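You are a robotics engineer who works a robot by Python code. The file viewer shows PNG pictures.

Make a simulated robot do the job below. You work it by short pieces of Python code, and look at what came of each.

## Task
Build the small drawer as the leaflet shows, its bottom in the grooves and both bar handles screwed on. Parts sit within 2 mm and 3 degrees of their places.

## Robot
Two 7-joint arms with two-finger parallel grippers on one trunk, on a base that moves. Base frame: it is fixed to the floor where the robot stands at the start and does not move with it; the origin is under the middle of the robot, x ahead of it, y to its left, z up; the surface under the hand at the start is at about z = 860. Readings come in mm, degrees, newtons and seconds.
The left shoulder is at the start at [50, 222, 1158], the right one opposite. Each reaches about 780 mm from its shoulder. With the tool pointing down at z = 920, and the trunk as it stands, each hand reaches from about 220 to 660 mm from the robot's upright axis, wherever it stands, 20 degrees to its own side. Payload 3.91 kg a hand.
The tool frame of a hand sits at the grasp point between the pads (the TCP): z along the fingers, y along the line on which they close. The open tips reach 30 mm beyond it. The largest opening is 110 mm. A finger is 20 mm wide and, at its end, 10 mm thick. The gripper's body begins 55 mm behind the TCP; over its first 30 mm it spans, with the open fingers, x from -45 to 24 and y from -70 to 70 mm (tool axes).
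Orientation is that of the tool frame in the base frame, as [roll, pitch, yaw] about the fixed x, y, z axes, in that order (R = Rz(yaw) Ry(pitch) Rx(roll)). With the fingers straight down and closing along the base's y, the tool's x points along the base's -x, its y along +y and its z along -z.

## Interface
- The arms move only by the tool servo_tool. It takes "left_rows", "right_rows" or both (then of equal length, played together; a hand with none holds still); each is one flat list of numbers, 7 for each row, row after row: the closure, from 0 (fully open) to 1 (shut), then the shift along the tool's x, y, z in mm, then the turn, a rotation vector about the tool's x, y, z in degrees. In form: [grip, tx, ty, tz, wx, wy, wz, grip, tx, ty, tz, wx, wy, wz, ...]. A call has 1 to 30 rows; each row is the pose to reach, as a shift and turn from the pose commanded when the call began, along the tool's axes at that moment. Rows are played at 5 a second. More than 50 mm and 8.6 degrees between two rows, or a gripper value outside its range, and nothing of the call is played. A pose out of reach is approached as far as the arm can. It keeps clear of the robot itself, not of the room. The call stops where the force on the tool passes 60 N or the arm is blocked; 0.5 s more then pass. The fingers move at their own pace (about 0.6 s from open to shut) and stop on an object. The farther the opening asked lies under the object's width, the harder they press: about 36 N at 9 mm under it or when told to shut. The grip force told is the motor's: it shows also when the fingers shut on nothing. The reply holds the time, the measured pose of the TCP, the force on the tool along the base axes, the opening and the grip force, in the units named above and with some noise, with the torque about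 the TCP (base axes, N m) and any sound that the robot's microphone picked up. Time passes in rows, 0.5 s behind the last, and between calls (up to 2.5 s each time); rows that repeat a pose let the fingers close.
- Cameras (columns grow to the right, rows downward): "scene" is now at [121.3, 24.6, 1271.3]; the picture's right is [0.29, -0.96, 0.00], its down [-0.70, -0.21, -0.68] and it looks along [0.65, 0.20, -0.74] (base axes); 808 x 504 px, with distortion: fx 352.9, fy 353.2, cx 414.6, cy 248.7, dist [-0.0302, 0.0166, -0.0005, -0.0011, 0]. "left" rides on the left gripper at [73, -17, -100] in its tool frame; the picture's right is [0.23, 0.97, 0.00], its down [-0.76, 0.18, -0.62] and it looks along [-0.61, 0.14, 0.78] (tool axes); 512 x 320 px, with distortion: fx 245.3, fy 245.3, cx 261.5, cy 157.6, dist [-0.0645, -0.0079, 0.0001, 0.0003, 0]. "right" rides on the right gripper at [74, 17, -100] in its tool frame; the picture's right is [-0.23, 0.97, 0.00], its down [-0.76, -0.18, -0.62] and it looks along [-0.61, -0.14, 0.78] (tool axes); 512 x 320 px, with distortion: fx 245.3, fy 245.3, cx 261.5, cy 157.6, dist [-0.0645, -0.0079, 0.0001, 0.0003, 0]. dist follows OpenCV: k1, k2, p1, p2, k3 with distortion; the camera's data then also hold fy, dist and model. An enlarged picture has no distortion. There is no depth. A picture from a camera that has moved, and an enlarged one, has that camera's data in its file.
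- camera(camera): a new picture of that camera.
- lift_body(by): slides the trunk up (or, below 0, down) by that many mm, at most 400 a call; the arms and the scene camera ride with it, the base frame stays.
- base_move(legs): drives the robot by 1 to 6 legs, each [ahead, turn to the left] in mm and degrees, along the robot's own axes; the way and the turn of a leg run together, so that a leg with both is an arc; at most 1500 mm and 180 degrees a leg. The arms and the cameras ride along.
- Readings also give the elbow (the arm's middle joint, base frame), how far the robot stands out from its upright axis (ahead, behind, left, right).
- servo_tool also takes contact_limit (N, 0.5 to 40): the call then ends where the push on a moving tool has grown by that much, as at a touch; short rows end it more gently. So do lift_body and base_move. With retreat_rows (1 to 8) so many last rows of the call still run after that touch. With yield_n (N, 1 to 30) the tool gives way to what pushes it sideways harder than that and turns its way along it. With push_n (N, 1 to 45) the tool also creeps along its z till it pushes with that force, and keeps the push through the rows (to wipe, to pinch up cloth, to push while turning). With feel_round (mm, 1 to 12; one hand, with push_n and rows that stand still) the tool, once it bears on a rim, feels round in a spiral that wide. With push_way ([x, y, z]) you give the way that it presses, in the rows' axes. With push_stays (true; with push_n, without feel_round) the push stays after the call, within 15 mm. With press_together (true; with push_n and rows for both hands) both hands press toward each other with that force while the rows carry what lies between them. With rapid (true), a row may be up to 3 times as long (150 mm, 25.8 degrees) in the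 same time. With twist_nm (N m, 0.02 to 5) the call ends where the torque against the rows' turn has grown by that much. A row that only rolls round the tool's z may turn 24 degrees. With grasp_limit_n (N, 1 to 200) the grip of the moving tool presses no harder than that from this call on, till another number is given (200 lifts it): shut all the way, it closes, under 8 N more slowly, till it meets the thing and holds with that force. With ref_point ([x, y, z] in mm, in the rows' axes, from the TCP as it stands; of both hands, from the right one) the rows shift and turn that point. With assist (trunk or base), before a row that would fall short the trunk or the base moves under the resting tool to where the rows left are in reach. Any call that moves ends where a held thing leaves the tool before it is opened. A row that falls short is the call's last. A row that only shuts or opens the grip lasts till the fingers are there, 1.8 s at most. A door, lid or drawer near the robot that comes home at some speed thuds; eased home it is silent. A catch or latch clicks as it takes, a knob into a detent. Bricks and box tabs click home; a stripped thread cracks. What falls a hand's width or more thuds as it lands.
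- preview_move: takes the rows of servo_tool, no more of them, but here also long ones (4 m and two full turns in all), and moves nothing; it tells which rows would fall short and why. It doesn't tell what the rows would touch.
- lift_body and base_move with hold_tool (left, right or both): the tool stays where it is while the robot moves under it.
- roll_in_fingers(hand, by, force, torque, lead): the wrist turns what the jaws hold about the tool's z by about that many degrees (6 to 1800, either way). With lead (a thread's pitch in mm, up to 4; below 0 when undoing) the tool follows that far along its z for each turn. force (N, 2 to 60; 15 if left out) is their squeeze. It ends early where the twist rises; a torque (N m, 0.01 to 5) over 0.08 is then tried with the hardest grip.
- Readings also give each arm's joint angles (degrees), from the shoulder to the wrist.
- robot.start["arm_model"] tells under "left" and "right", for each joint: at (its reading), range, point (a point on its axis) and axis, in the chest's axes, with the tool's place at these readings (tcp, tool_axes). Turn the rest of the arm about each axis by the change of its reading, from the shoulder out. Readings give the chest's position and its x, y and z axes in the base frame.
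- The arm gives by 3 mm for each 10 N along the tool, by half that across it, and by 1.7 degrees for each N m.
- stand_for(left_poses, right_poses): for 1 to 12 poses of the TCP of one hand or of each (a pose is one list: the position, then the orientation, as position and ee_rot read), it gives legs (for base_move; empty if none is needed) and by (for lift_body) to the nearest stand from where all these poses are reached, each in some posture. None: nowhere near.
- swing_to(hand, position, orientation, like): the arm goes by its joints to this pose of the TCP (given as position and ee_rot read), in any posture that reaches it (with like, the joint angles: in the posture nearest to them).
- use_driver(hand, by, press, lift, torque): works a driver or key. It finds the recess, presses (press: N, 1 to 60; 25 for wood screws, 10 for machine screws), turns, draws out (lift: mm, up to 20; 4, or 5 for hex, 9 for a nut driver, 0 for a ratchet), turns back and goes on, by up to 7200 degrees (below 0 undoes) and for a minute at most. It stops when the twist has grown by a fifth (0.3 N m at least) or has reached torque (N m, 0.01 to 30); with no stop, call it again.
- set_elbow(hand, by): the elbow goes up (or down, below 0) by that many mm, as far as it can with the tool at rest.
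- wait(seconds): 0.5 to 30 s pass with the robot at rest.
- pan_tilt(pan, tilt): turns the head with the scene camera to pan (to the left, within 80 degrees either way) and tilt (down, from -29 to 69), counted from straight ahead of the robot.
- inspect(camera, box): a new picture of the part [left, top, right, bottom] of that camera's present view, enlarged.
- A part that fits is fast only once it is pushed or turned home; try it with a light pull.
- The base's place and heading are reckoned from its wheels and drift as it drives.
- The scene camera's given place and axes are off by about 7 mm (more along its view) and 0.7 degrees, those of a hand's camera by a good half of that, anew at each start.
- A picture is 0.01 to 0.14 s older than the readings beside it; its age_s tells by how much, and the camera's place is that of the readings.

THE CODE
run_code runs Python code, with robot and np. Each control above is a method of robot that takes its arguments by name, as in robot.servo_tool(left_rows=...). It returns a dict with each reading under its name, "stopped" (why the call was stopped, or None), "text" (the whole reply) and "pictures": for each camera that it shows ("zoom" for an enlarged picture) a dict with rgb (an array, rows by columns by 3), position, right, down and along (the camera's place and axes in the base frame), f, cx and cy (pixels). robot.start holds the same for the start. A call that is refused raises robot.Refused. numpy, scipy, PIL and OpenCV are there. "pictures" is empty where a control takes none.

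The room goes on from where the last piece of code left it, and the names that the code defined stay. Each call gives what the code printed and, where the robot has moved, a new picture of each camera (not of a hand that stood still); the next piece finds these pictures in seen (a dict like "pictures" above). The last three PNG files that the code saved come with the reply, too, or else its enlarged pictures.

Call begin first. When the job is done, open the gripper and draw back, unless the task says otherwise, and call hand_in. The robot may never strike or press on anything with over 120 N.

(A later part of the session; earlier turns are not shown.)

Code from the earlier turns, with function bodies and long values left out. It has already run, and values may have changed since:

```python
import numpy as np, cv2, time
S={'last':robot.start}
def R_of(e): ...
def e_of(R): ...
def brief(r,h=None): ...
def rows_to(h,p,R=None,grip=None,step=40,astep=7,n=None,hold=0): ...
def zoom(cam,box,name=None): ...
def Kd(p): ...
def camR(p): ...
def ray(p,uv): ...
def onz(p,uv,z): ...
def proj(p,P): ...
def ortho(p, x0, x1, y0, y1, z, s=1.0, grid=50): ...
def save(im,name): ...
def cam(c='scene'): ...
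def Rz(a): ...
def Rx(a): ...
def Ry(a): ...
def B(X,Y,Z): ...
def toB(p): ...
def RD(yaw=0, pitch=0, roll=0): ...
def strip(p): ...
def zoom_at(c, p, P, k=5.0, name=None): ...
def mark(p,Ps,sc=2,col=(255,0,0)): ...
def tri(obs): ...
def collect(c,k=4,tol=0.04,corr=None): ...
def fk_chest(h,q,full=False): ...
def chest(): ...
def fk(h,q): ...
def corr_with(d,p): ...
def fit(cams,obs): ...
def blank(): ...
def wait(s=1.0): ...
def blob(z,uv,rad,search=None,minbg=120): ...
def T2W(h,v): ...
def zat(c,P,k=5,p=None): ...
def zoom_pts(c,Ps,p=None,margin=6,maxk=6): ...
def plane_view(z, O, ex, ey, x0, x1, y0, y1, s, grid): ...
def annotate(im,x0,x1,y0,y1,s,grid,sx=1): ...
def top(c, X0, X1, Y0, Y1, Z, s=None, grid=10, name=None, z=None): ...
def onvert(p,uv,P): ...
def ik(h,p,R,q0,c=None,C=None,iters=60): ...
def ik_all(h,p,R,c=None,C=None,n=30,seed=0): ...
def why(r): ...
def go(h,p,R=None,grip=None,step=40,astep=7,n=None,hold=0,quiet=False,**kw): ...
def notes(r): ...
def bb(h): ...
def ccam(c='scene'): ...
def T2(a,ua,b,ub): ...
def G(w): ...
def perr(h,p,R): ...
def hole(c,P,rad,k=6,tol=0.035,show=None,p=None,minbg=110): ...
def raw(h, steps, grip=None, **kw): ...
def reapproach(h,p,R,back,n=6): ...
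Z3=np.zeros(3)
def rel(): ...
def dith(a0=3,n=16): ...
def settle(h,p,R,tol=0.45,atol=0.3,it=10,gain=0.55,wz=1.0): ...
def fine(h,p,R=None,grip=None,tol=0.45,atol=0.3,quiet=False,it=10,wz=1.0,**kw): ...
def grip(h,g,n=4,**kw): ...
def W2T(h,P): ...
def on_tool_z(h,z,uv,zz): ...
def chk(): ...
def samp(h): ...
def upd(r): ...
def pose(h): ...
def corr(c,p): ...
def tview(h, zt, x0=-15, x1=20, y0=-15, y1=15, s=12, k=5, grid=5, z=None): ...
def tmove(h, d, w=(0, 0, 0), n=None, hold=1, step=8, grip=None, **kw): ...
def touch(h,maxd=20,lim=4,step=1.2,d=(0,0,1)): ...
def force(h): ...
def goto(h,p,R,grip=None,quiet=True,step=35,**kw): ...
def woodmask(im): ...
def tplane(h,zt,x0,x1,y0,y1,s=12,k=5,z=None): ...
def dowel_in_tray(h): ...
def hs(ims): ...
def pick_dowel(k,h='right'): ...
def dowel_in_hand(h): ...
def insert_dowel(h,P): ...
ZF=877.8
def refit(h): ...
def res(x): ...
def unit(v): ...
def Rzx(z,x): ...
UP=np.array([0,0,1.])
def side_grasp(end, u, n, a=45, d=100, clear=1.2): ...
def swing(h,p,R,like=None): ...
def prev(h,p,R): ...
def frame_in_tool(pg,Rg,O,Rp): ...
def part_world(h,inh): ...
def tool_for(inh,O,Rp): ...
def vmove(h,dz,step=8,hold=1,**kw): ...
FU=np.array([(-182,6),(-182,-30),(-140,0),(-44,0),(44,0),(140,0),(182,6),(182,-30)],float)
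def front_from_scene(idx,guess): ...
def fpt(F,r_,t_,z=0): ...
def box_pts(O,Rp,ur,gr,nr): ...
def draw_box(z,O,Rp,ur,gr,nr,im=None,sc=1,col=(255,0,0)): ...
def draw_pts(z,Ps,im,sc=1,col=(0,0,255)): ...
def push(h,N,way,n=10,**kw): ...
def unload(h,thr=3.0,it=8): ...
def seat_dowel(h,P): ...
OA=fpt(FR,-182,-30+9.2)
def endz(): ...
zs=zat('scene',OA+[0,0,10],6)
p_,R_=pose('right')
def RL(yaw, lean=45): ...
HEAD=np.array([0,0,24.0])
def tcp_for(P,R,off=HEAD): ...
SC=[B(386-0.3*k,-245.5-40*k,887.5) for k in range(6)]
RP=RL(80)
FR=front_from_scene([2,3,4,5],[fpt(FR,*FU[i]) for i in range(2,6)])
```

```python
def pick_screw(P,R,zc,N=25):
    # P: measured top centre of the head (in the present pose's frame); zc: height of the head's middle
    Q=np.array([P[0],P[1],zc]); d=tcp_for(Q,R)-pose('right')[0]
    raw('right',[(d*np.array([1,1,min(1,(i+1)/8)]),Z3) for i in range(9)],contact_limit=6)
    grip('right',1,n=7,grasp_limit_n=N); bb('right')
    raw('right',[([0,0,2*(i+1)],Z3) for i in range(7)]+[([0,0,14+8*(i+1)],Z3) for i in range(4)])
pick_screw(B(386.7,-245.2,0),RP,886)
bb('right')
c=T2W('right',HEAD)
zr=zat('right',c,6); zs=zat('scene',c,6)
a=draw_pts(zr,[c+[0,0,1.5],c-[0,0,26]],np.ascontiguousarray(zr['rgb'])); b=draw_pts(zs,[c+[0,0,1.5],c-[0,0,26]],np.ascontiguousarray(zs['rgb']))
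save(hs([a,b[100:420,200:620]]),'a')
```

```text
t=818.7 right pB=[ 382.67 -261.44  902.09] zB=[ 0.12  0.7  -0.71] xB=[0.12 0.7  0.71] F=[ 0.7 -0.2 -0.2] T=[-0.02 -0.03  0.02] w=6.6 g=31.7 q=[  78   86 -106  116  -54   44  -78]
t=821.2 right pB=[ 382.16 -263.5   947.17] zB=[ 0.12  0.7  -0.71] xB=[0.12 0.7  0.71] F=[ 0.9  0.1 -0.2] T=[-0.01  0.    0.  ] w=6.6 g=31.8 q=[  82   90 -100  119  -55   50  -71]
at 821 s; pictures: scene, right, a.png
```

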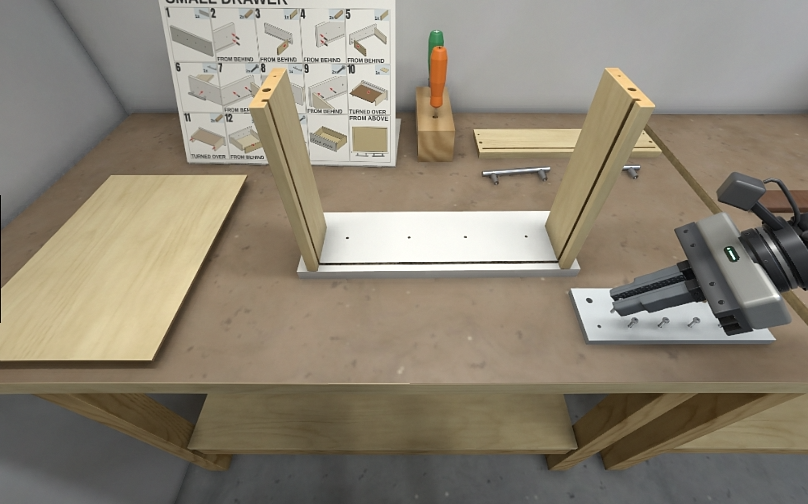

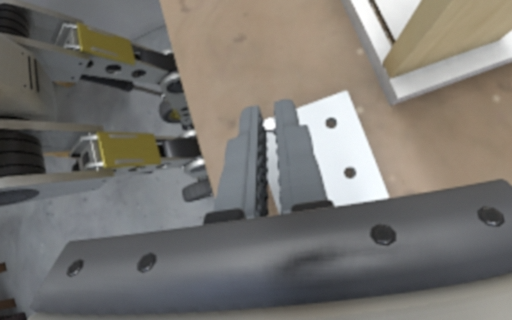

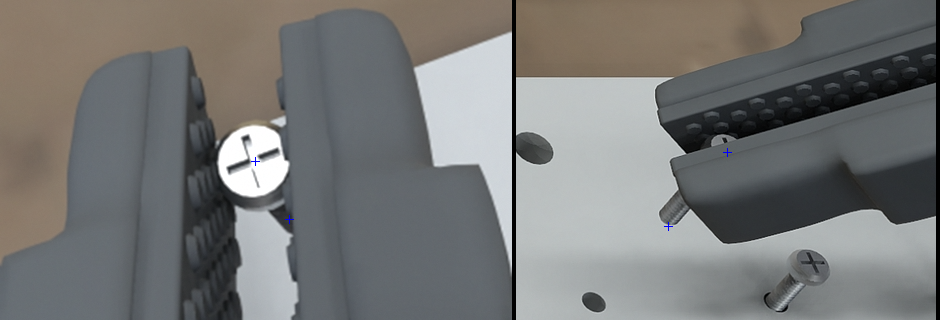

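```python
def via(h,pts,**kw):
    for P,R in pts:
        r=go(h,P,R,quiet=True,step=30,**kw)
        dp,dw=perr(h,P,R)
        if r['stopped'] or np.linalg.norm(dp)>12 or np.linalg.norm(dw)>5:
            bb(h); raise RuntimeError('stopped or short: %s %s'%(dp,dw))
def into_U(Pt,yaw):
    via('right',[(tcp_for(B(380,-200,960),RP),RP),(tcp_for(B(385,-10,960),RP),RP),(tcp_for(B(490,-43,950),RL(20)),RL(20)),(tcp_for(B(520,-43,945),RL(yaw)),RL(yaw))])
    goto('right',tcp_for(Pt+[0,0,26+14],RL(yaw)),RL(yaw),step=15,quiet=False,contact_limit=8)
def out_U():
    R=pose('right')[1]
    via('right',[(tcp_for(B(520,-43,945),R),R),(tcp_for(B(490,-43,950),RL(20)),RL(20)),(tcp_for(B(385,-10,960),RP),RP),(tcp_for(B(380,-200,960),RP),RP)])
PH=fpt(FR,*FU[5]); into_U(PH,-40)
c=T2W('right',HEAD); zr=zat('right',c-[0,0,20],6); zs=zat('scene',c-[0,0,25],6)
pts=[c+[0,0,1.5],c-[0,0,26],PH]
save(hs([draw_pts(zr,pts,np.ascontiguousarray(zr['rgb'])),draw_pts(zs,pts,np.ascontiguousarray(zs['rgb']))[90:410,200:620]]),'a'); print(toB(c),toB(PH))
```

```text
t=834.8 right pB=[ 529.09 -172.57  934.08] zB=[ 0.54 -0.46 -0.71] xB=[ 0.54 -0.45  0.71] F=[ 0.2 -0.9  0.3] T=[ 0.01 -0.01  0.01] w=6.6 g=31.8 q=[  95   27 -116  108 -131   92  128]
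[ 542.1  -183.51  917.15] [ 541.39 -182.72  877.8 ]
at 835 s; pictures: scene, right, a.png
```

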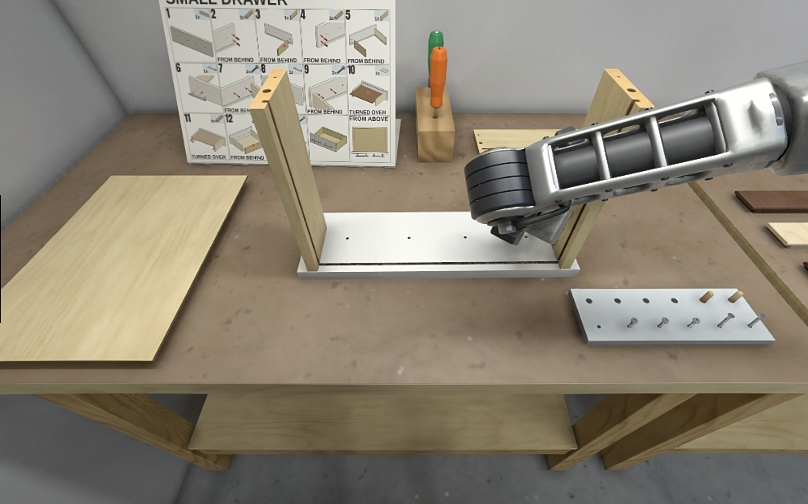

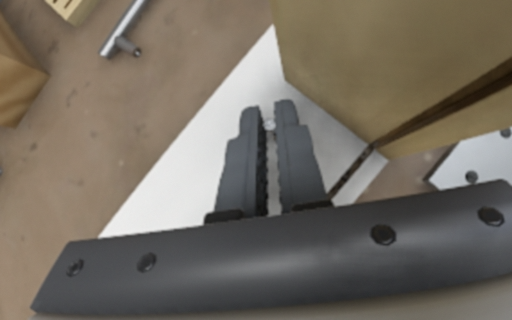

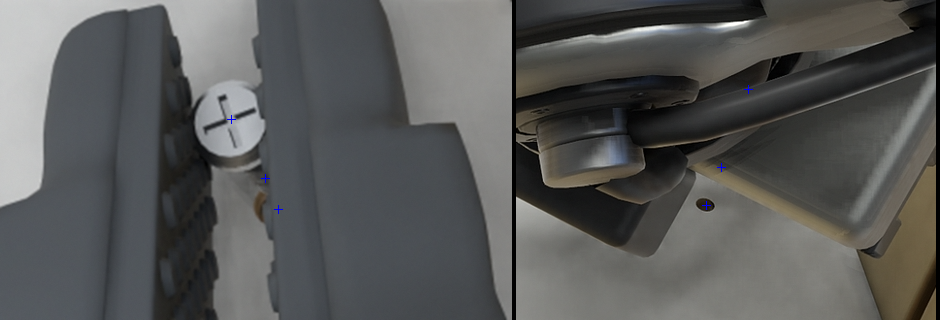

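```python
def lower_screw(PH,corr_=Z3,L=26,depth=11):
    c=T2W('right',HEAD); d=PH-c+corr_; gap=c[2]-L-PH[2]
    raw('right',[([d[0],d[1],-(gap-3)*(i+1)/5],Z3) for i in range(5)]+[([d[0],d[1],-(gap-3)],Z3)])
    r=vmove('right',-(3+depth),step=0.6,hold=0,contact_limit=3)
    c=T2W('right',HEAD); print('tip below the face by',PH[2]-(c[2]-L),toB(c),toB(force('right')))
    zr=zat('right',c-[0,0,10],6); pts=[c+[0,0,1.5],c-[0,0,L],PH]
    return draw_pts(zr,pts,np.ascontiguousarray(zr['rgb']))
save(lower_screw(PH),'a')
```

```text
! stopped in row 9 (right hand): the force on the tool changed by as much as was asked; the commanded pose now lies on the row's line, as far along as the tool got
tip below the face by 2.0066359957257873 [ 540.85 -180.93  901.79] [0.61 0.49 1.  ]
at 839 s; pictures: scene, right, a.png
```

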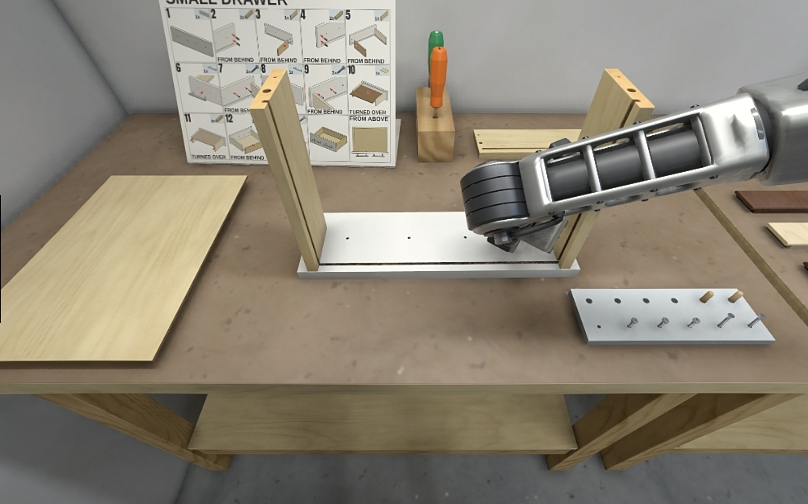

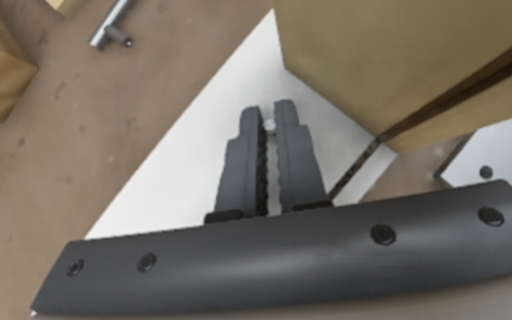

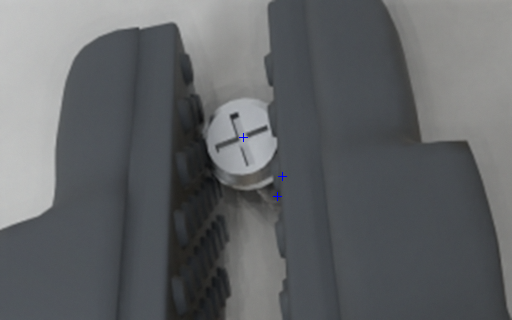

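```python
def hview(h,C,Z,r=9,s=20,k=6,pts=()):
    # horizontal plane view around C: up = lean direction of the fingers, right = tool y
    R=pose(h)[1]; ey=R[:,1].copy(); ey[2]=0; ey=unit(ey); ef=np.cross(UP,ey)
    if ef@R[:,2]<0: ef=-ef
    O=np.array([C[0],C[1],Z]); z=zat(h,O,k)
    im=annotate(plane_view(z,O,ey,ef,-r,r,-r,r,s,2),-r,r,-r,r,s,2)
    for P in pts:
        q=np.array(P)-O; cv2.circle(im,(int((q@ey+r)*s),int((r-q@ef)*s)),int(2.25*s),(0,0,255),1)
    return im,ey,ef
vmove('right',10,step=3)
ims=[]
c=T2W('right',HEAD); im,ey,ef=hview('right',c,ZF,pts=[PH]); ims.append(im)
raw('right',[(ey*4.5,Z3)]*3)
c=T2W('right',HEAD); im,ey,ef=hview('right',c,ZF,pts=[PH]); ims.append(im)
save(hs(ims),'a'); print(toB(ey),toB(ef))
```

```text
[-0.64 -0.77  0.  ] [ 0.77 -0.64  0.  ]
at 841 s; pictures: scene, right, a.png
```

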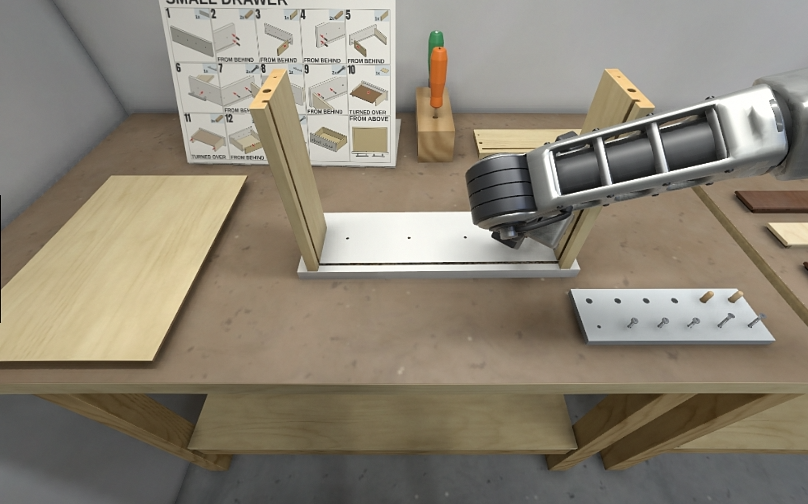

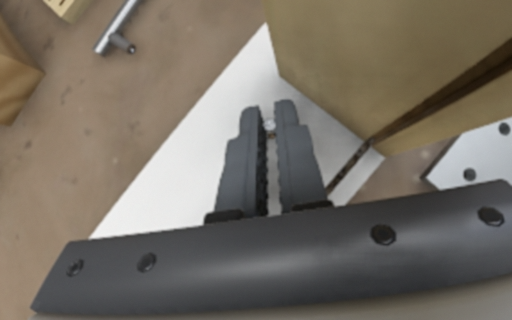

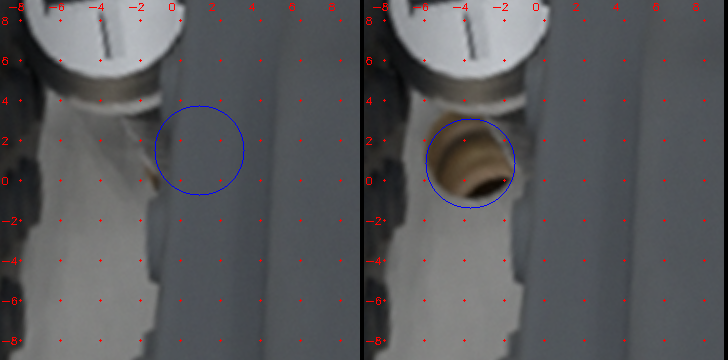

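```python
raw('right',[(ey*-3.6+ef*1.3,Z3)]*3)
c=T2W('right',HEAD); im1,_,_=hview('right',c,ZF,pts=[PH]); print(toB(c))
r=vmove('right',-20,step=0.7,hold=0,contact_limit=2.5)
c=T2W('right',HEAD); print('tip below the face by',ZF-(c[2]-26),toB(c))
im2,_,_=hview('right',c,ZF,pts=[PH]); save(hs([im1,im2]),'a')
```

```text
[ 541.87 -182.82  912.95]
   ! stopped in row 18 (right hand): the force on the tool changed by as much as was asked; the commanded pose now lies on the row's line, as far along as the tool got
tip below the face by 1.4640240961061863 [ 541.31 -182.31  902.34]
at 846 s; pictures: scene, right, a.png
```

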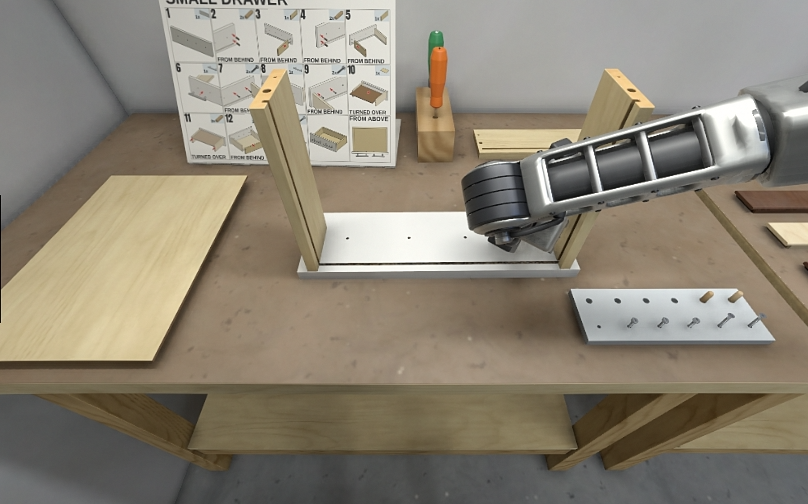

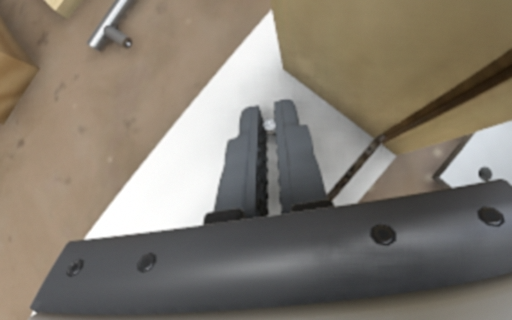

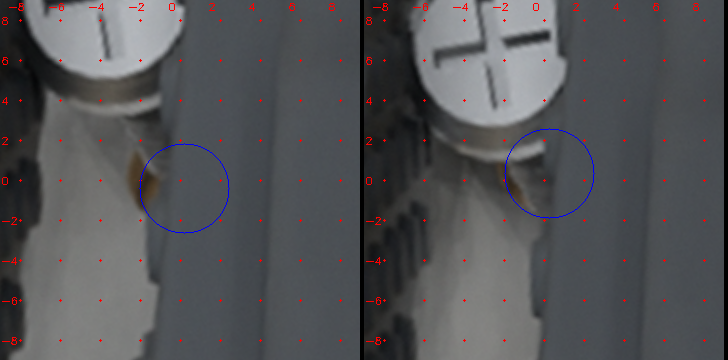

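```python
def retry(dy,df,L=26,up=2.5,down=13):
    raw('right',[([0,0,up],Z3),(UP*up+ey*dy+ef*df,Z3),(UP*up+ey*dy+ef*df,Z3)])
    c=T2W('right',HEAD); im1,_,_=hview('right',c,ZF,pts=[PH])
    r=vmove('right',-down,step=0.6,hold=0,contact_limit=2.5)
    c=T2W('right',HEAD); dep=ZF-(c[2]-L); print('tip below the face by',dep,toB(c))
    im2,_,_=hview('right',c,ZF,pts=[PH]); save(hs([im1,im2]),'a'); return dep
retry(-0.9,0.5)
```

```text
tip below the face by 10.213498090681924 [ 542.25 -182.6   893.59]
at 851 s; pictures: scene, right, a.png
```

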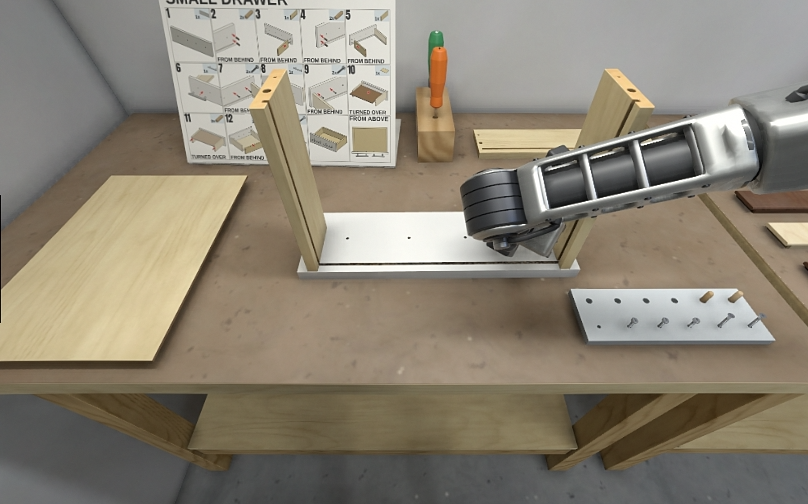

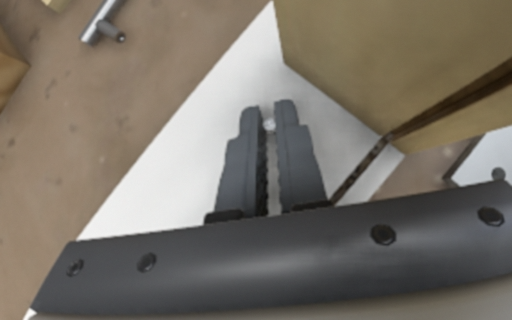

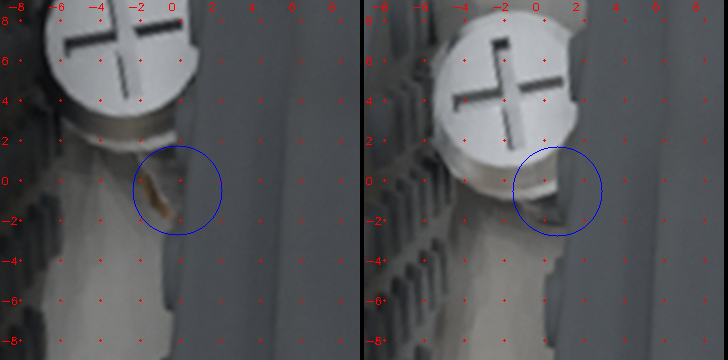

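```python
def drop_screw():
    vmove('right',-2.5,step=0.8,hold=0,contact_limit=2.5); grip('right',G(18),n=5,grasp_limit_n=200); vmove('right',25,step=5)
def find_head(P,Z=887.5):
    z=zat('right',P,6); s=14; r=8
    im=plane_view(z,[P[0],P[1],Z],B(0,-1,0),B(1,0,0),-r,r,-r,r,s,2)
    g=cv2.GaussianBlur(cv2.cvtColor(im,cv2.COLOR_RGB2GRAY).astype(np.float32),(0,0),1.0)
    gx=cv2.Sobel(g,cv2.CV_32F,1,0); gy=cv2.Sobel(g,cv2.CV_32F,0,1); th=np.linspace(0,2*np.pi,48,endpoint=False); best=(0,)
    for rad in (3.1,3.3,3.5):
        for cx in range(int(4.6*s),int(11.4*s)):
            for cy in range(int(4.6*s),int(11.4*s),1):
                xs=(cx+rad*s*np.cos(th)).round().astype(int); ys=(cy+rad*s*np.sin(th)).round().astype(int)
                v=np.minimum(np.abs(gx[ys,xs]*np.cos(th)+gy[ys,xs]*np.sin(th)),80).mean()
                if v>best[0]: best=(v,cx,cy,rad)
    _,cx,cy,rad=best; cv2.circle(im,(cx,cy),int(rad*s),(255,0,0),1)
    Q=np.array([P[0],P[1],Z])+B(0,-1,0)*((cx+.5)/s-r)+B(1,0,0)*(r-(cy+.5)/s); print('head',toB(Q),best[0])
    return Q,im
drop_screw()
im0=hview('right',PH,ZF+9,r=9,s=12)[0]
out_U()
goto('right',tcp_for(SC[1]+[0,0,30],RP),RP)
Q,im=find_head(SC[1]); save(hs([im0,im]),'a')
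```

```text
head [ 385.09 -285.04  887.5 ] 80.0
at 865 s; pictures: scene, right, a.png
```

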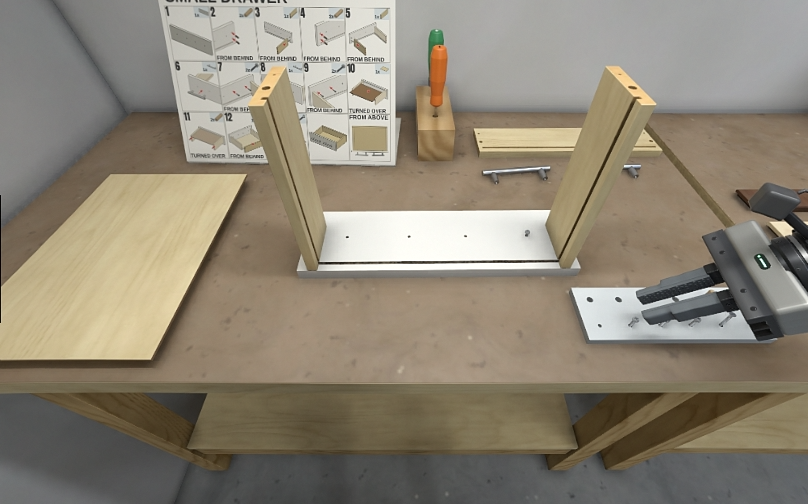

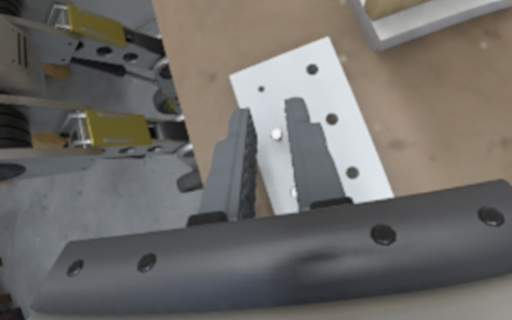

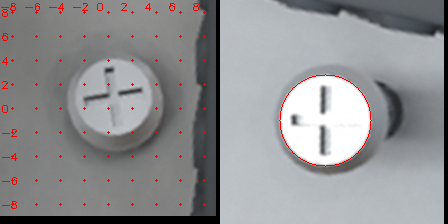

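```python
def gap_hole(PH):
    global ey,ef
    c=T2W('right',HEAD); im,ey,ef=hview('right',c,PH[2]); 
    d=PH-c; d[2]=0; raw('right',[(d+ey*4.3,Z3)]*3)
    c=T2W('right',HEAD); O=np.array([c[0],c[1],PH[2]]); z=zat('right',O,6); s=20;r=9
    im=plane_view(z,O,ey,ef,-r,r,-r,r,s,2); f=im.astype(float)
    m=((f[...,0]-f[...,2])/(f.sum(-1)/3+5)>0.3)|(f.sum(-1)<90); m[:, int((r-0.9)*s):]=False; m[:,:int(2*s)]=False; m[:int(4.5*s)]=False
    k=np.zeros((91,91),np.float32); cv2.circle(k,(45,45),45,1,-1)
    sc=cv2.filter2D(m.astype(np.float32),-1,k); cy,cx=np.array(np.where(sc>=sc.max()*0.99)).mean(1)
    im=annotate(im,-r,r,-r,r,s,2); cv2.circle(im,(int(cx),int(cy)),45,(0,255,0),1)
    return (cx+.5)/s-r, r-(cy+.5)/s, im
pick_screw(Q,RP,886)
PH=fpt(FR,*FU[4]); into_U(PH,10)
hy,hf,im=gap_hole(PH); print(hy,hf); save(im,'a')
```

```text
t=868.9 right pB=[ 383.34 -301.62  902.12] zB=[ 0.13  0.69 -0.71] xB=[0.13 0.7  0.7 ] F=[1.2 0.1 0.4] T=[-0.05  0.02 -0.04] w=7.0 g=31.2 q=[ 100   89 -127  111  -49   49  -85]
t=880.4 right pB=[524.15 -89.66 935.01] zB=[ 0.7   0.12 -0.71] xB=[0.7  0.12 0.71] F=[-0.2  0.9 -0.2] T=[0.   0.01 0.01] w=7.0 g=31.0 q=[  80   38 -100  118 -150   70   85]
-4.251315789473685 0.530263157894737
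at 881 s; pictures: scene, right, a.png
```

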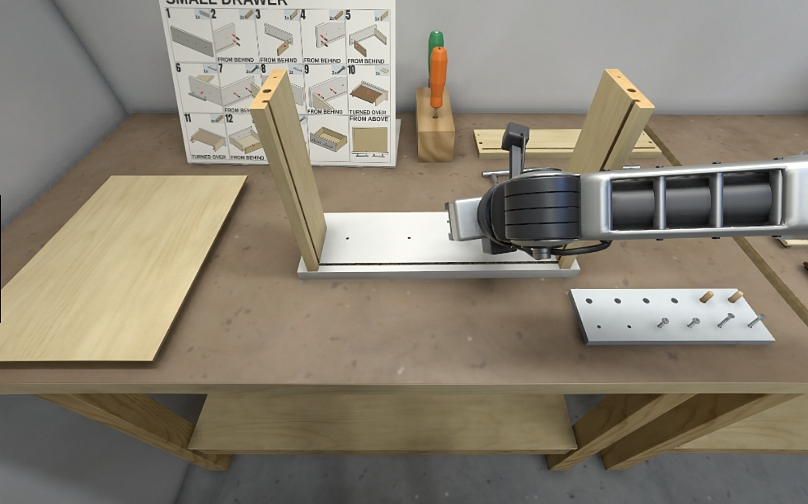

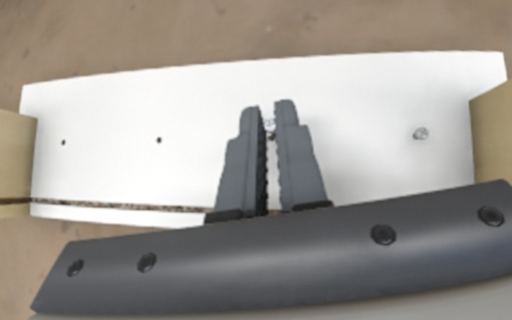

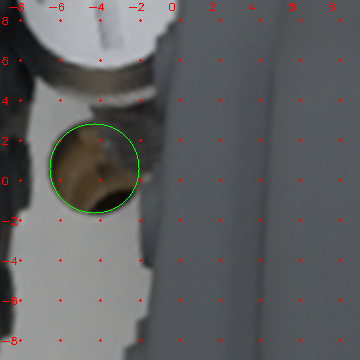

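```python
def put_screw(dy,df,L=24.5,face=None,search=((0,0),(0.7,0),(-0.7,0.5),(-0.7,-0.5),(0.2,1.0),(0.2,-1.0),(1.3,0.6),(1.3,-0.6),(-1.4,0))):
    face=PH[2] if face is None else face
    gap=T2W('right',HEAD)[2]-L-face
    raw('right',[(ey*dy+ef*df-UP*(gap-2.5)*i/5,Z3) for i in range(6)])
    last=np.zeros(2); ims=[]
    for k,s in enumerate(search):
        d=np.array(s)-last; last=np.array(s)
        if k: raw('right',[([0,0,2.5],Z3)]+[(UP*2.5+ey*d[0]+ef*d[1],Z3)]*2)
        r=vmove('right',-12,step=0.6,hold=0,contact_limit=2.5)
        c=T2W('right',HEAD); dep=face-(c[2]-L); print(s,'depth',round(dep,1))
        ims.append(hview('right',c,face,r=7,s=14)[0])
        if dep>4: break
    save(hs(ims[:5]),'a'); return dep
dep=put_screw(-3.65,1.4)
if dep>6:
    drop_screw(); out_U(); goto('right',tcp_for(SC[2]+[0,0,30],RP),RP); Q,im=find_head(SC[2])
    pick_screw(Q,RP,886); PH=fpt(FR,*FU[3]); into_U(PH,30)
    hy,hf,im2=gap_hole(PH); print(hy,hf); save(hs([im,im2]),'b')
```

```text
(0, 0) depth 8.0
head [ 385.22 -324.96  887.5 ] 80.0
t=902.3 right pB=[ 381.77 -342.14  903.49] zB=[ 0.12  0.69 -0.71] xB=[0.12 0.7  0.7 ] F=[-0.4 -0.   0.4] T=[ 0.01 -0.   -0.01] w=6.6 g=31.7 q=[  91   91 -117  104  -46   56  -92]
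t=913.8 right pB=[525.53  -7.06 935.33] zB=[ 0.61  0.36 -0.71] xB=[0.61 0.35 0.71] F=[-0.2  0.  -0.7] T=[-0.01  0.02 -0.01] w=6.6 g=31.2 q=[  80   30  -99  111 -144   57   69]
-4.157500000000001 0.9550000000000001
at 914 s; pictures: scene, right, a.png, b.png
```

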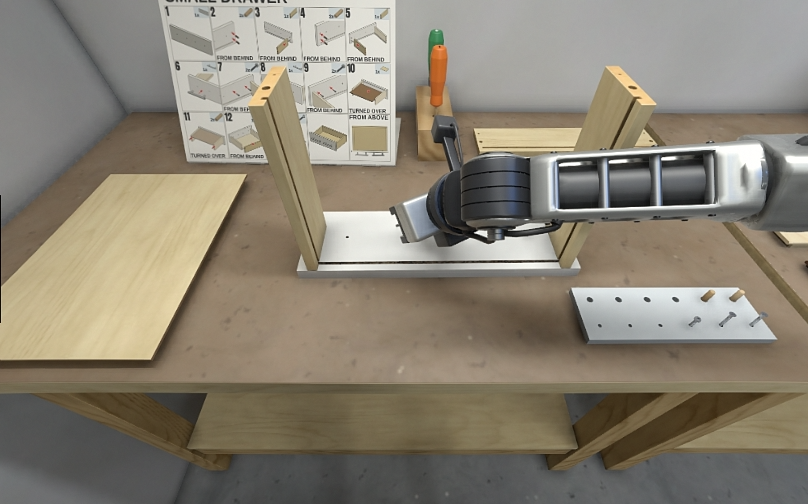

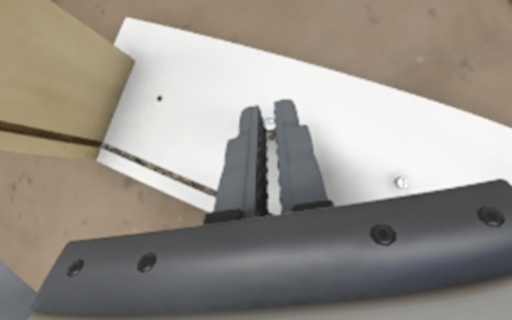

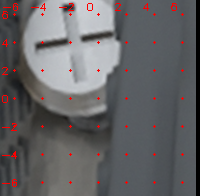

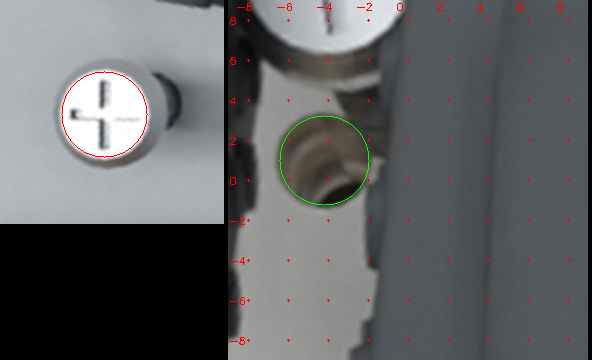

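```python
dep=put_screw(-4.4,1.1)
if dep>6:
    drop_screw(); out_U(); goto('right',tcp_for(SC[3]+[0,0,30],RP),RP); Q,im=find_head(SC[3])
    pick_screw(Q,RP,886); PH=fpt(FR,*FU[2]); into_U(PH,50)
    hy,hf,im2=gap_hole(PH); print(hy,hf); save(hs([im,im2]),'b')
```

```text
(0, 0) depth 9.2
head [ 384.99 -365.04  887.5 ] 80.0
t=936.3 right pB=[ 382.21 -381.33  903.68] zB=[ 0.12  0.69 -0.71] xB=[0.13 0.7  0.7 ] F=[ 0.8 -0.1  0.2] T=[-0.01  0.   -0.02] w=6.7 g=29.4 q=[  85   92 -110   98  -43   62  -98]
t=952.7 right pB=[529.87  84.28 934.46] zB=[ 0.45  0.54 -0.71] xB=[0.45 0.55 0.7 ] F=[-0.3  0.5  0.6] T=[-0.01  0.02 -0.02] w=6.7 g=29.9 q=[  81   18  -98   97 -130   44   45]
-3.647222222222222 0.3546296296296294
at 953 s; pictures: scene, right, a.png, b.png
```

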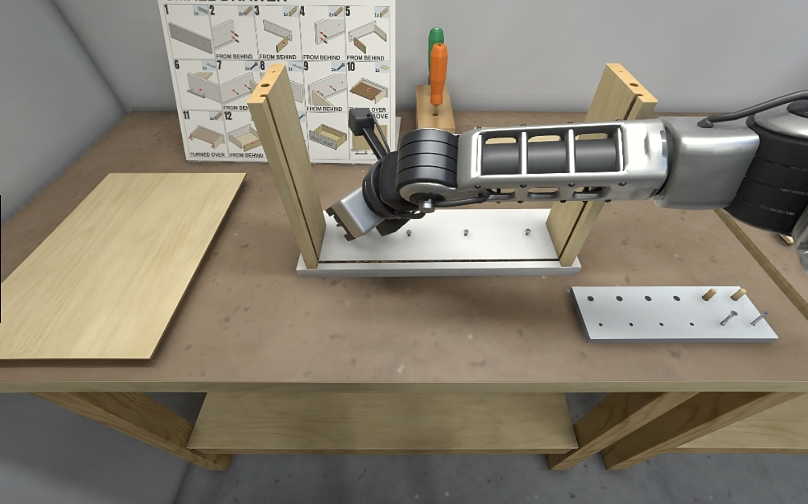

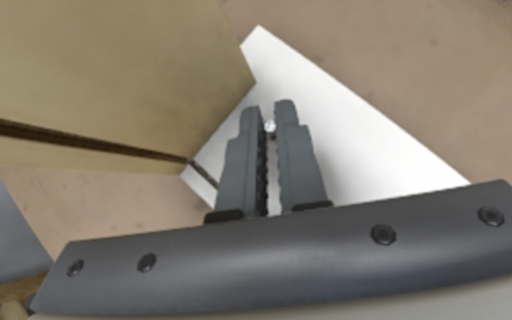

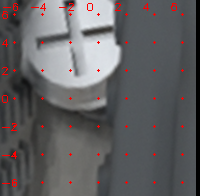

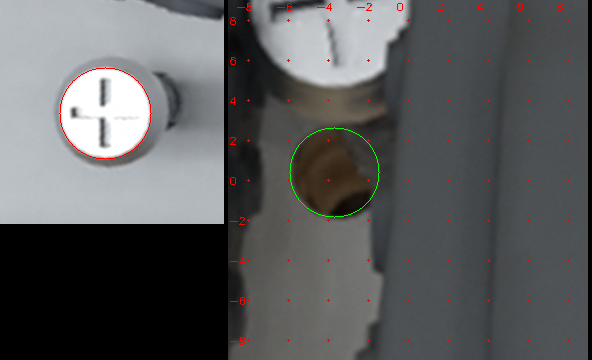

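```python
dep=put_screw(-4.05,1.5)
if dep>6:
    drop_screw(); R=pose('right')[1]
    via('right',[(tcp_for(B(500,40,950),R),R),(tcp_for(B(385,-10,980),RP),RP),(tcp_for(B(370,-250,1000),RP),RP)])
    z=zoom_pts('scene',[fpt(FR,-150,0),fpt(FR,150,0),fpt(FR,0,-60)]); save(z['rgb'],'b')
    z=zoom_pts('scene',[B(700,-120,866),B(770,-470,866)]); save(top('scene',690,800,-470,-120,866,s=2.6,z=z),'c')
```

```text
! stopped in row 5 (right hand): the force on the tool changed by as much as was asked; the commanded pose now lies on the row's line, as far along as the tool got
(0, 0) depth -1.1
(0.7, 0) depth 6.3
at 970 s; pictures: scene, right, a.png, b.png, c.png
```

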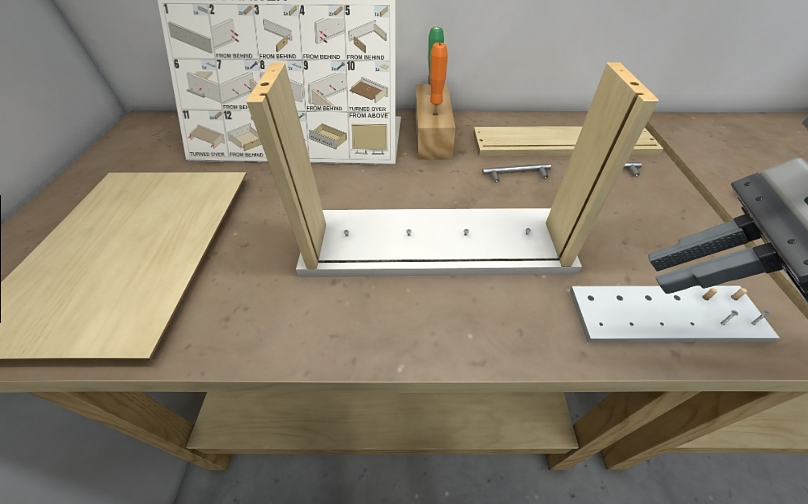

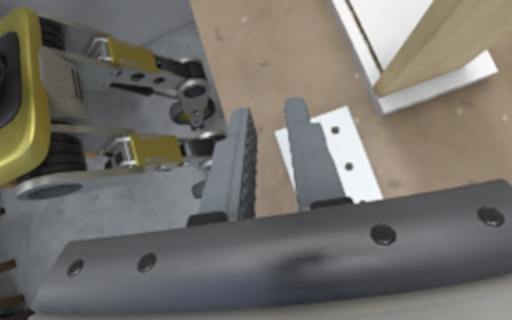

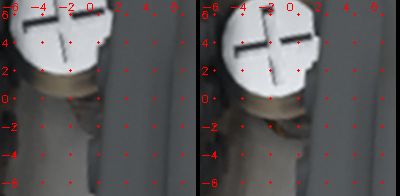

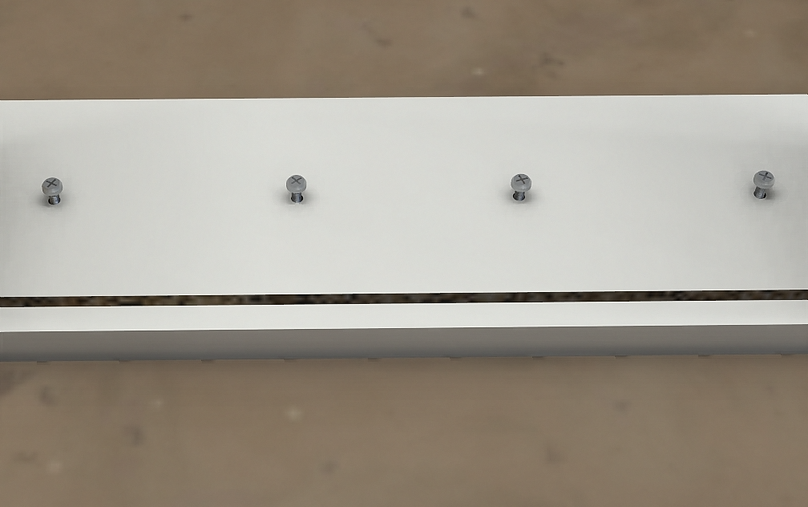

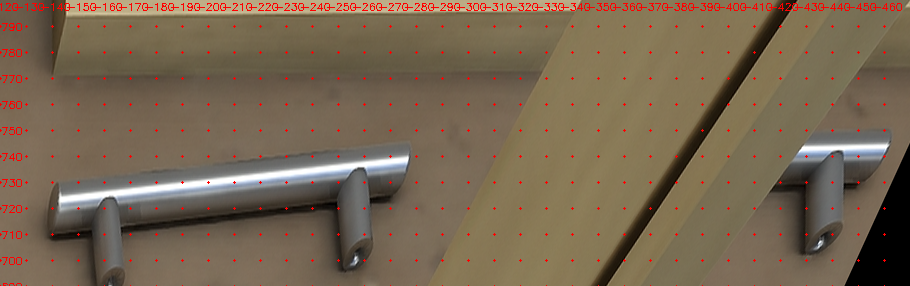

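```python
blank()
def shoulders(Xb,Yb,hd,zc):
    Rm=Rz(hd); c=np.array([Xb,Yb,zc],float)
    return c+Rm@np.array([50,222,0]), c+Rm@np.array([50,-222,0])
Xf=458; Yc=20
res_=[]
for hd in range(0,-91,-10):
  for zc in (1030,1080,1130,1180):
    for Xb in range(-260,41,20):
      for Yb in range(-100,381,20):
        L,Rr=shoulders(Xb,Yb,hd,zc)
        dl=[np.linalg.norm(np.array([Xf+48,Yc+y,949.5+190])-L) for y in(-92,92)]
        W=[np.array([Xf-175-190,Yc+y,925.5]) for y in(-140,-44,44,140)]
        dr=[np.linalg.norm(w-Rr) for w in W]
        body=min(np.hypot(w[0]-Xb,w[1]-Yb) for w in W)
        fwd=min(((w-[Xb,Yb,0])@Rz(hd))[0] for w in W)
        lat=max(((w-[Xb,Yb,0])@Rz(hd))[1] for w in W)
        m=min(560-max(dl+dr),min(dl+dr)-240,body-220,fwd-150,150-lat)
        res_.append((round(m),hd,zc,Xb,Yb,np.round(dl),np.round(dr),round(body)))
res_.sort(key=lambda t:-t[0])
seenhd=set()
for t in res_:
    if t[1] not in seenhd: seenhd.add(t[1]); print(t)
```

```text
(20, -80, 1030, -40, 360, array([539., 412.]), array([531., 465., 415., 376.]), 240)
(12, -70, 1130, 20, 380, array([547., 395.]), array([504., 437., 386., 348.]), 232)
(12, -90, 1030, 20, 380, array([493., 359.]), array([548., 473., 411., 356.]), 232)
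(2, -60, 1130, -120, 240, array([558., 453.]), array([478., 445., 432., 438.]), 228)
(-6, -40, 1130, -120, 140, array([566., 475.]), array([382., 379., 398., 438.]), 214)
(-6, -50, 1030, -120, 180, array([564., 470.]), array([385., 367., 372., 400.]), 214)
(-21, -30, 1130, -120, 100, array([581., 497.]), array([347., 360., 392., 444.]), 216)
(-27, -20, 1080, -100, 60, array([584., 506.]), array([274., 305., 355., 423.]), 193)
(-40, -10, 1130, -100, 20, array([600., 532.]), array([288., 330., 386., 458.]), 198)
(-47, 0, 1080, -80, -20, array([605., 547.]), array([232., 294., 364., 448.]), 173)
at 970 s; pictures: none, as the robot has not moved
```

```python
Rq=RL(90); TIP=np.array([10,0,30.])
goto('right',tcp_for(B(400,-330,960),Rq,TIP),Rq,grip=G(50))
goto('right',tcp_for(B(527,-270,950),Rq,TIP),Rq)
goto('right',tcp_for(B(527,-262,896),Rq,TIP),Rq,step=10,quiet=False,contact_limit=6)
d=B(0,65,0); raw('right',[(d*(i+1)/20,Z3) for i in range(20)],contact_limit=10); bb('right')
goto('right',tcp_for(B(520,-270,930),Rq,TIP),Rq,step=15)
goto('right',tcp_for(B(390,-330,1000),Rq,TIP),Rq)
r=upd(robot.base_move(legs=[[-85,0]])); notes(r); print(S['st']['robot x, y, heading'])
r=upd(robot.lift_body(by=40)); print(S['st']['chest position'])
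save(top('scene',450,620,-240,230,ZF,s=2,grid=20),'a')
```

```text
t=977.5 right pB=[ 525.78 -288.99  909.55] zB=[ 0.01  0.71 -0.71] xB=[0.   0.71 0.71] F=[ 0.4 -0.8  0.2] T=[0.01 0.02 0.01] w=49.7 g=0.1 q=[ 75  60 -92  73 -45  68 -92]
t=982.0 right pB=[ 526.6  -225.58  908.94] zB=[ 0.01  0.71 -0.71] xB=[0.   0.71 0.71] F=[-0.  -3.4  0.9] T=[0.01 0.01 0.  ] w=49.7 g=0.0 q=[ 76  57 -93  81 -49  61 -84]
[-44.4, -7.6, 11.2]
[-44.5, -8.0, 1209.5]
at 989 s; pictures: scene, right, left, a.png
```

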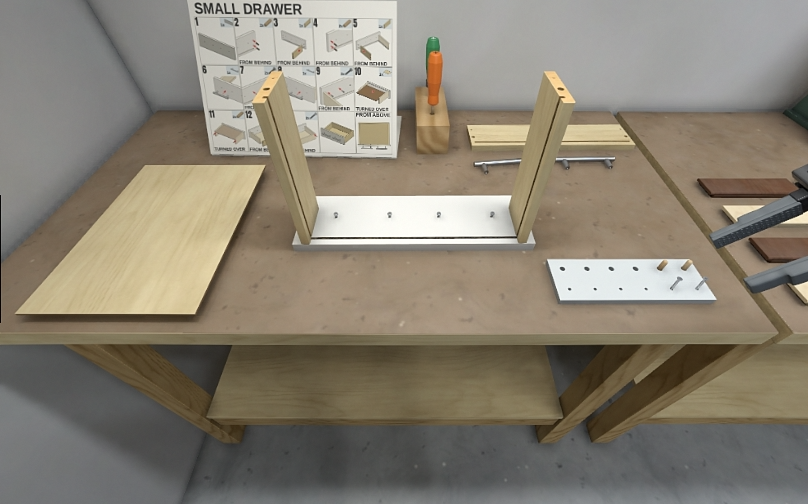

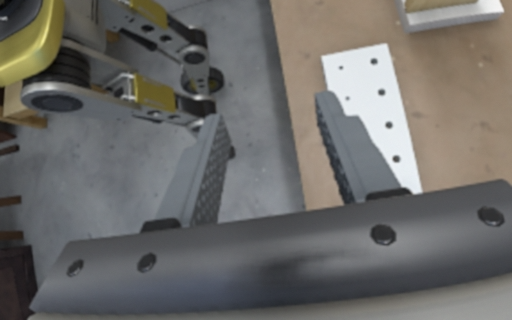

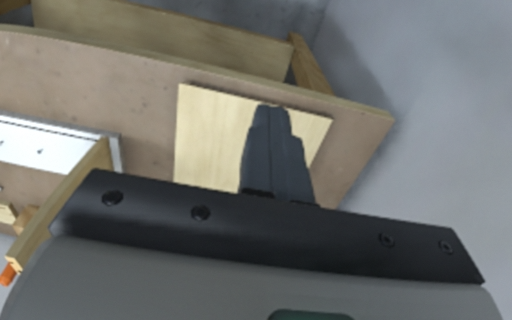

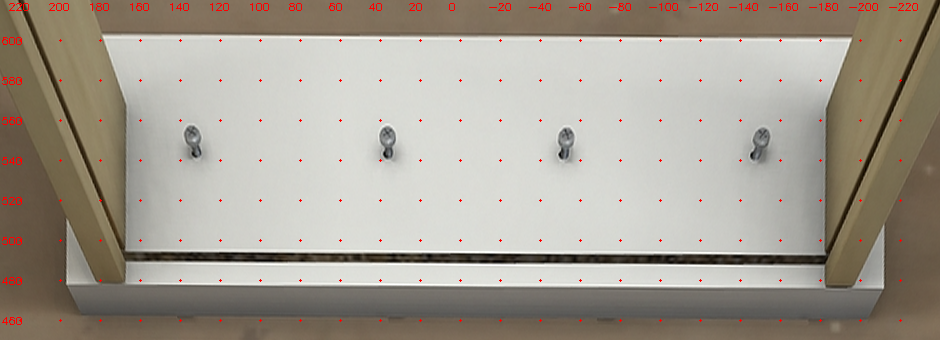

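```python
XH=477.8
def arc(a):
    c,s=np.cos(np.radians(a)),np.sin(np.radians(a))
    return B(XH+65*c-238*s,174.5,860+238*c+65*s+15)
goto('left',B(400,300,1190),RD(0,0),grip=G(45))
goto('left',arc(0)+[0,0,65],RD(0,0),quiet=False)
save(top('left',465,580,145,205,1123,s=4,grid=10),'a')
R0=pose('left')[1]; p0=pose('left')[0]
rows=[float(x) for a in np.linspace(0,90,28) for x in (0.5,*(R0.T@(arc(a)-p0)),0,0,0)]
print(robot.preview_move(left_rows=rows)['text'])
```

```text
t=993.7 left pB=[ 542.69  172.94 1179.11] zB=[ 0. -0. -1.] xB=[-1. -0. -0.] F=[0.3 0.6 0. ] T=[-0.02 -0.01  0.01] w=45.3 g=0.0 q=[ 109   14  -99   40  105 -101   26]
every row is in reach
at 994 s; pictures: scene, left, a.png
```

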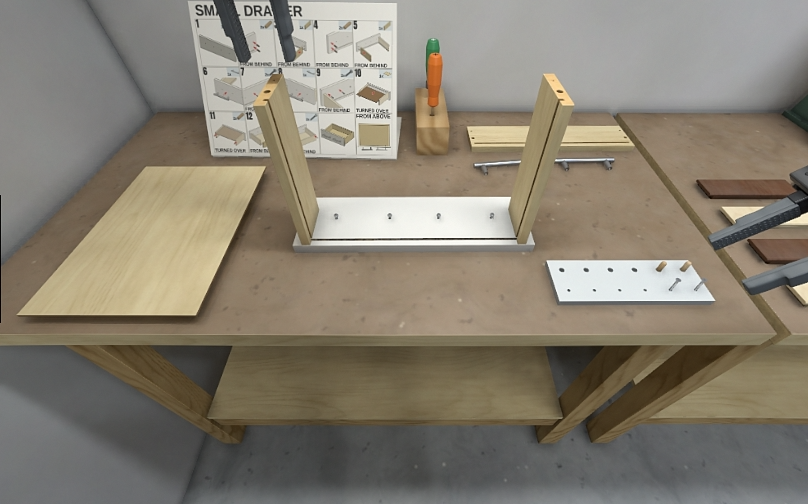

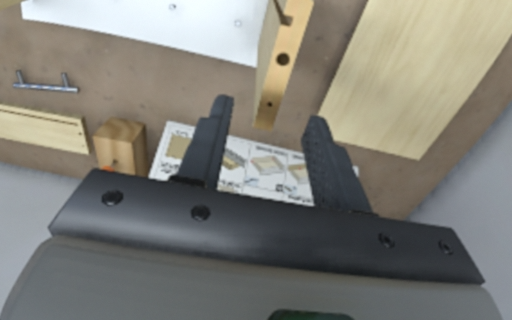

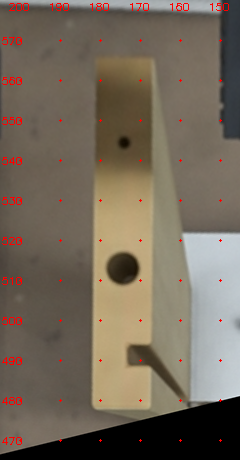

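```python
blank()
goto('left',arc(0)+B(0,-0.3,0),RD(0,0),step=10)
grip('left',1,n=8,grasp_limit_n=15); bb('left')
def arc_move(a0,a1,da=1.5,**kw):
    n=int(np.ceil(abs(a1-a0)/da))
    return raw('left',[(arc(a0+(a1-a0)*(i+1)/n)-arc(a0),Z3) for i in range(n)],**kw)
arc_move(0,12,contact_limit=12); bb('left')
arc_move(12,40,contact_limit=12); bb('left')
```

```text
t=999.5 left pB=[ 542.91  173.71 1112.56] zB=[ 0.  0. -1.] xB=[-1.  0. -0.] F=[-1.2  2.6  0.1] T=[ 0.05  0.01 -0.04] w=14.9 g=15.0 q=[ 105   18 -102   49  105  -94   29]
t=1002.0 left pB=[ 492.39  173.   1120.9 ] zB=[-0.    0.01 -1.  ] xB=[-1.  0.  0.] F=[ 1.5  0.1 -6.9] T=[ 0.46 -0.08  0.34] w=16.1 g=15.8 q=[ 109   28 -102   70  106  -93   41]
   ! stopped in row 14 (left hand): the force on the tool changed by as much as was asked; the commanded pose now lies on the row's line, as far along as the tool got
t=1006.5 left pB=[ 415.25  173.72 1114.91] zB=[-0.02 -0.01 -1.  ] xB=[-1.    0.    0.02] F=[ 1.  -0.3 -4.2] T=[0.07 0.15 0.38] w=17.3 g=16.8 q=[ 112   39 -102   94  108  -91   53]
at 1007 s; pictures: scene, left
```

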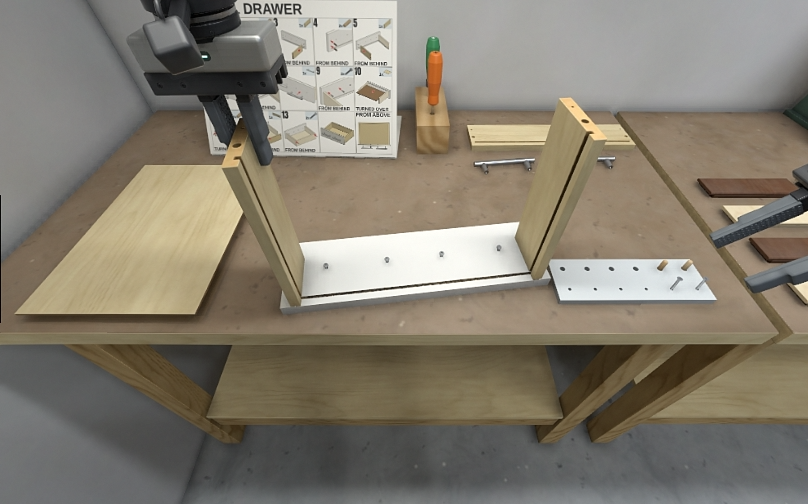

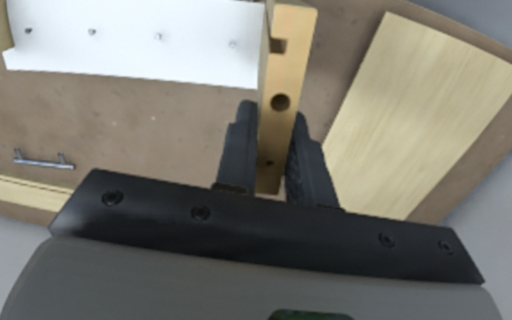

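```python
save(top('scene',330,600,-300,230,ZF,s=1.7,grid=20),'a')
z=corr('scene',zoom('scene',[490,235,630,320])); save(z['rgb'],'b')
wait(1); bb('left')
```

```text
t=1008.0 left pB=[ 415.59  173.24 1113.77] zB=[-0.01 -0.   -1.  ] xB=[-1.    0.01  0.01] F=[ 0.9 -0.8 -3. ] T=[0.05 0.26 0.31] w=17.3 g=16.5 q=[ 112   39 -102   94  108  -91   53]
at 1008 s; pictures: scene, a.png, b.png
```

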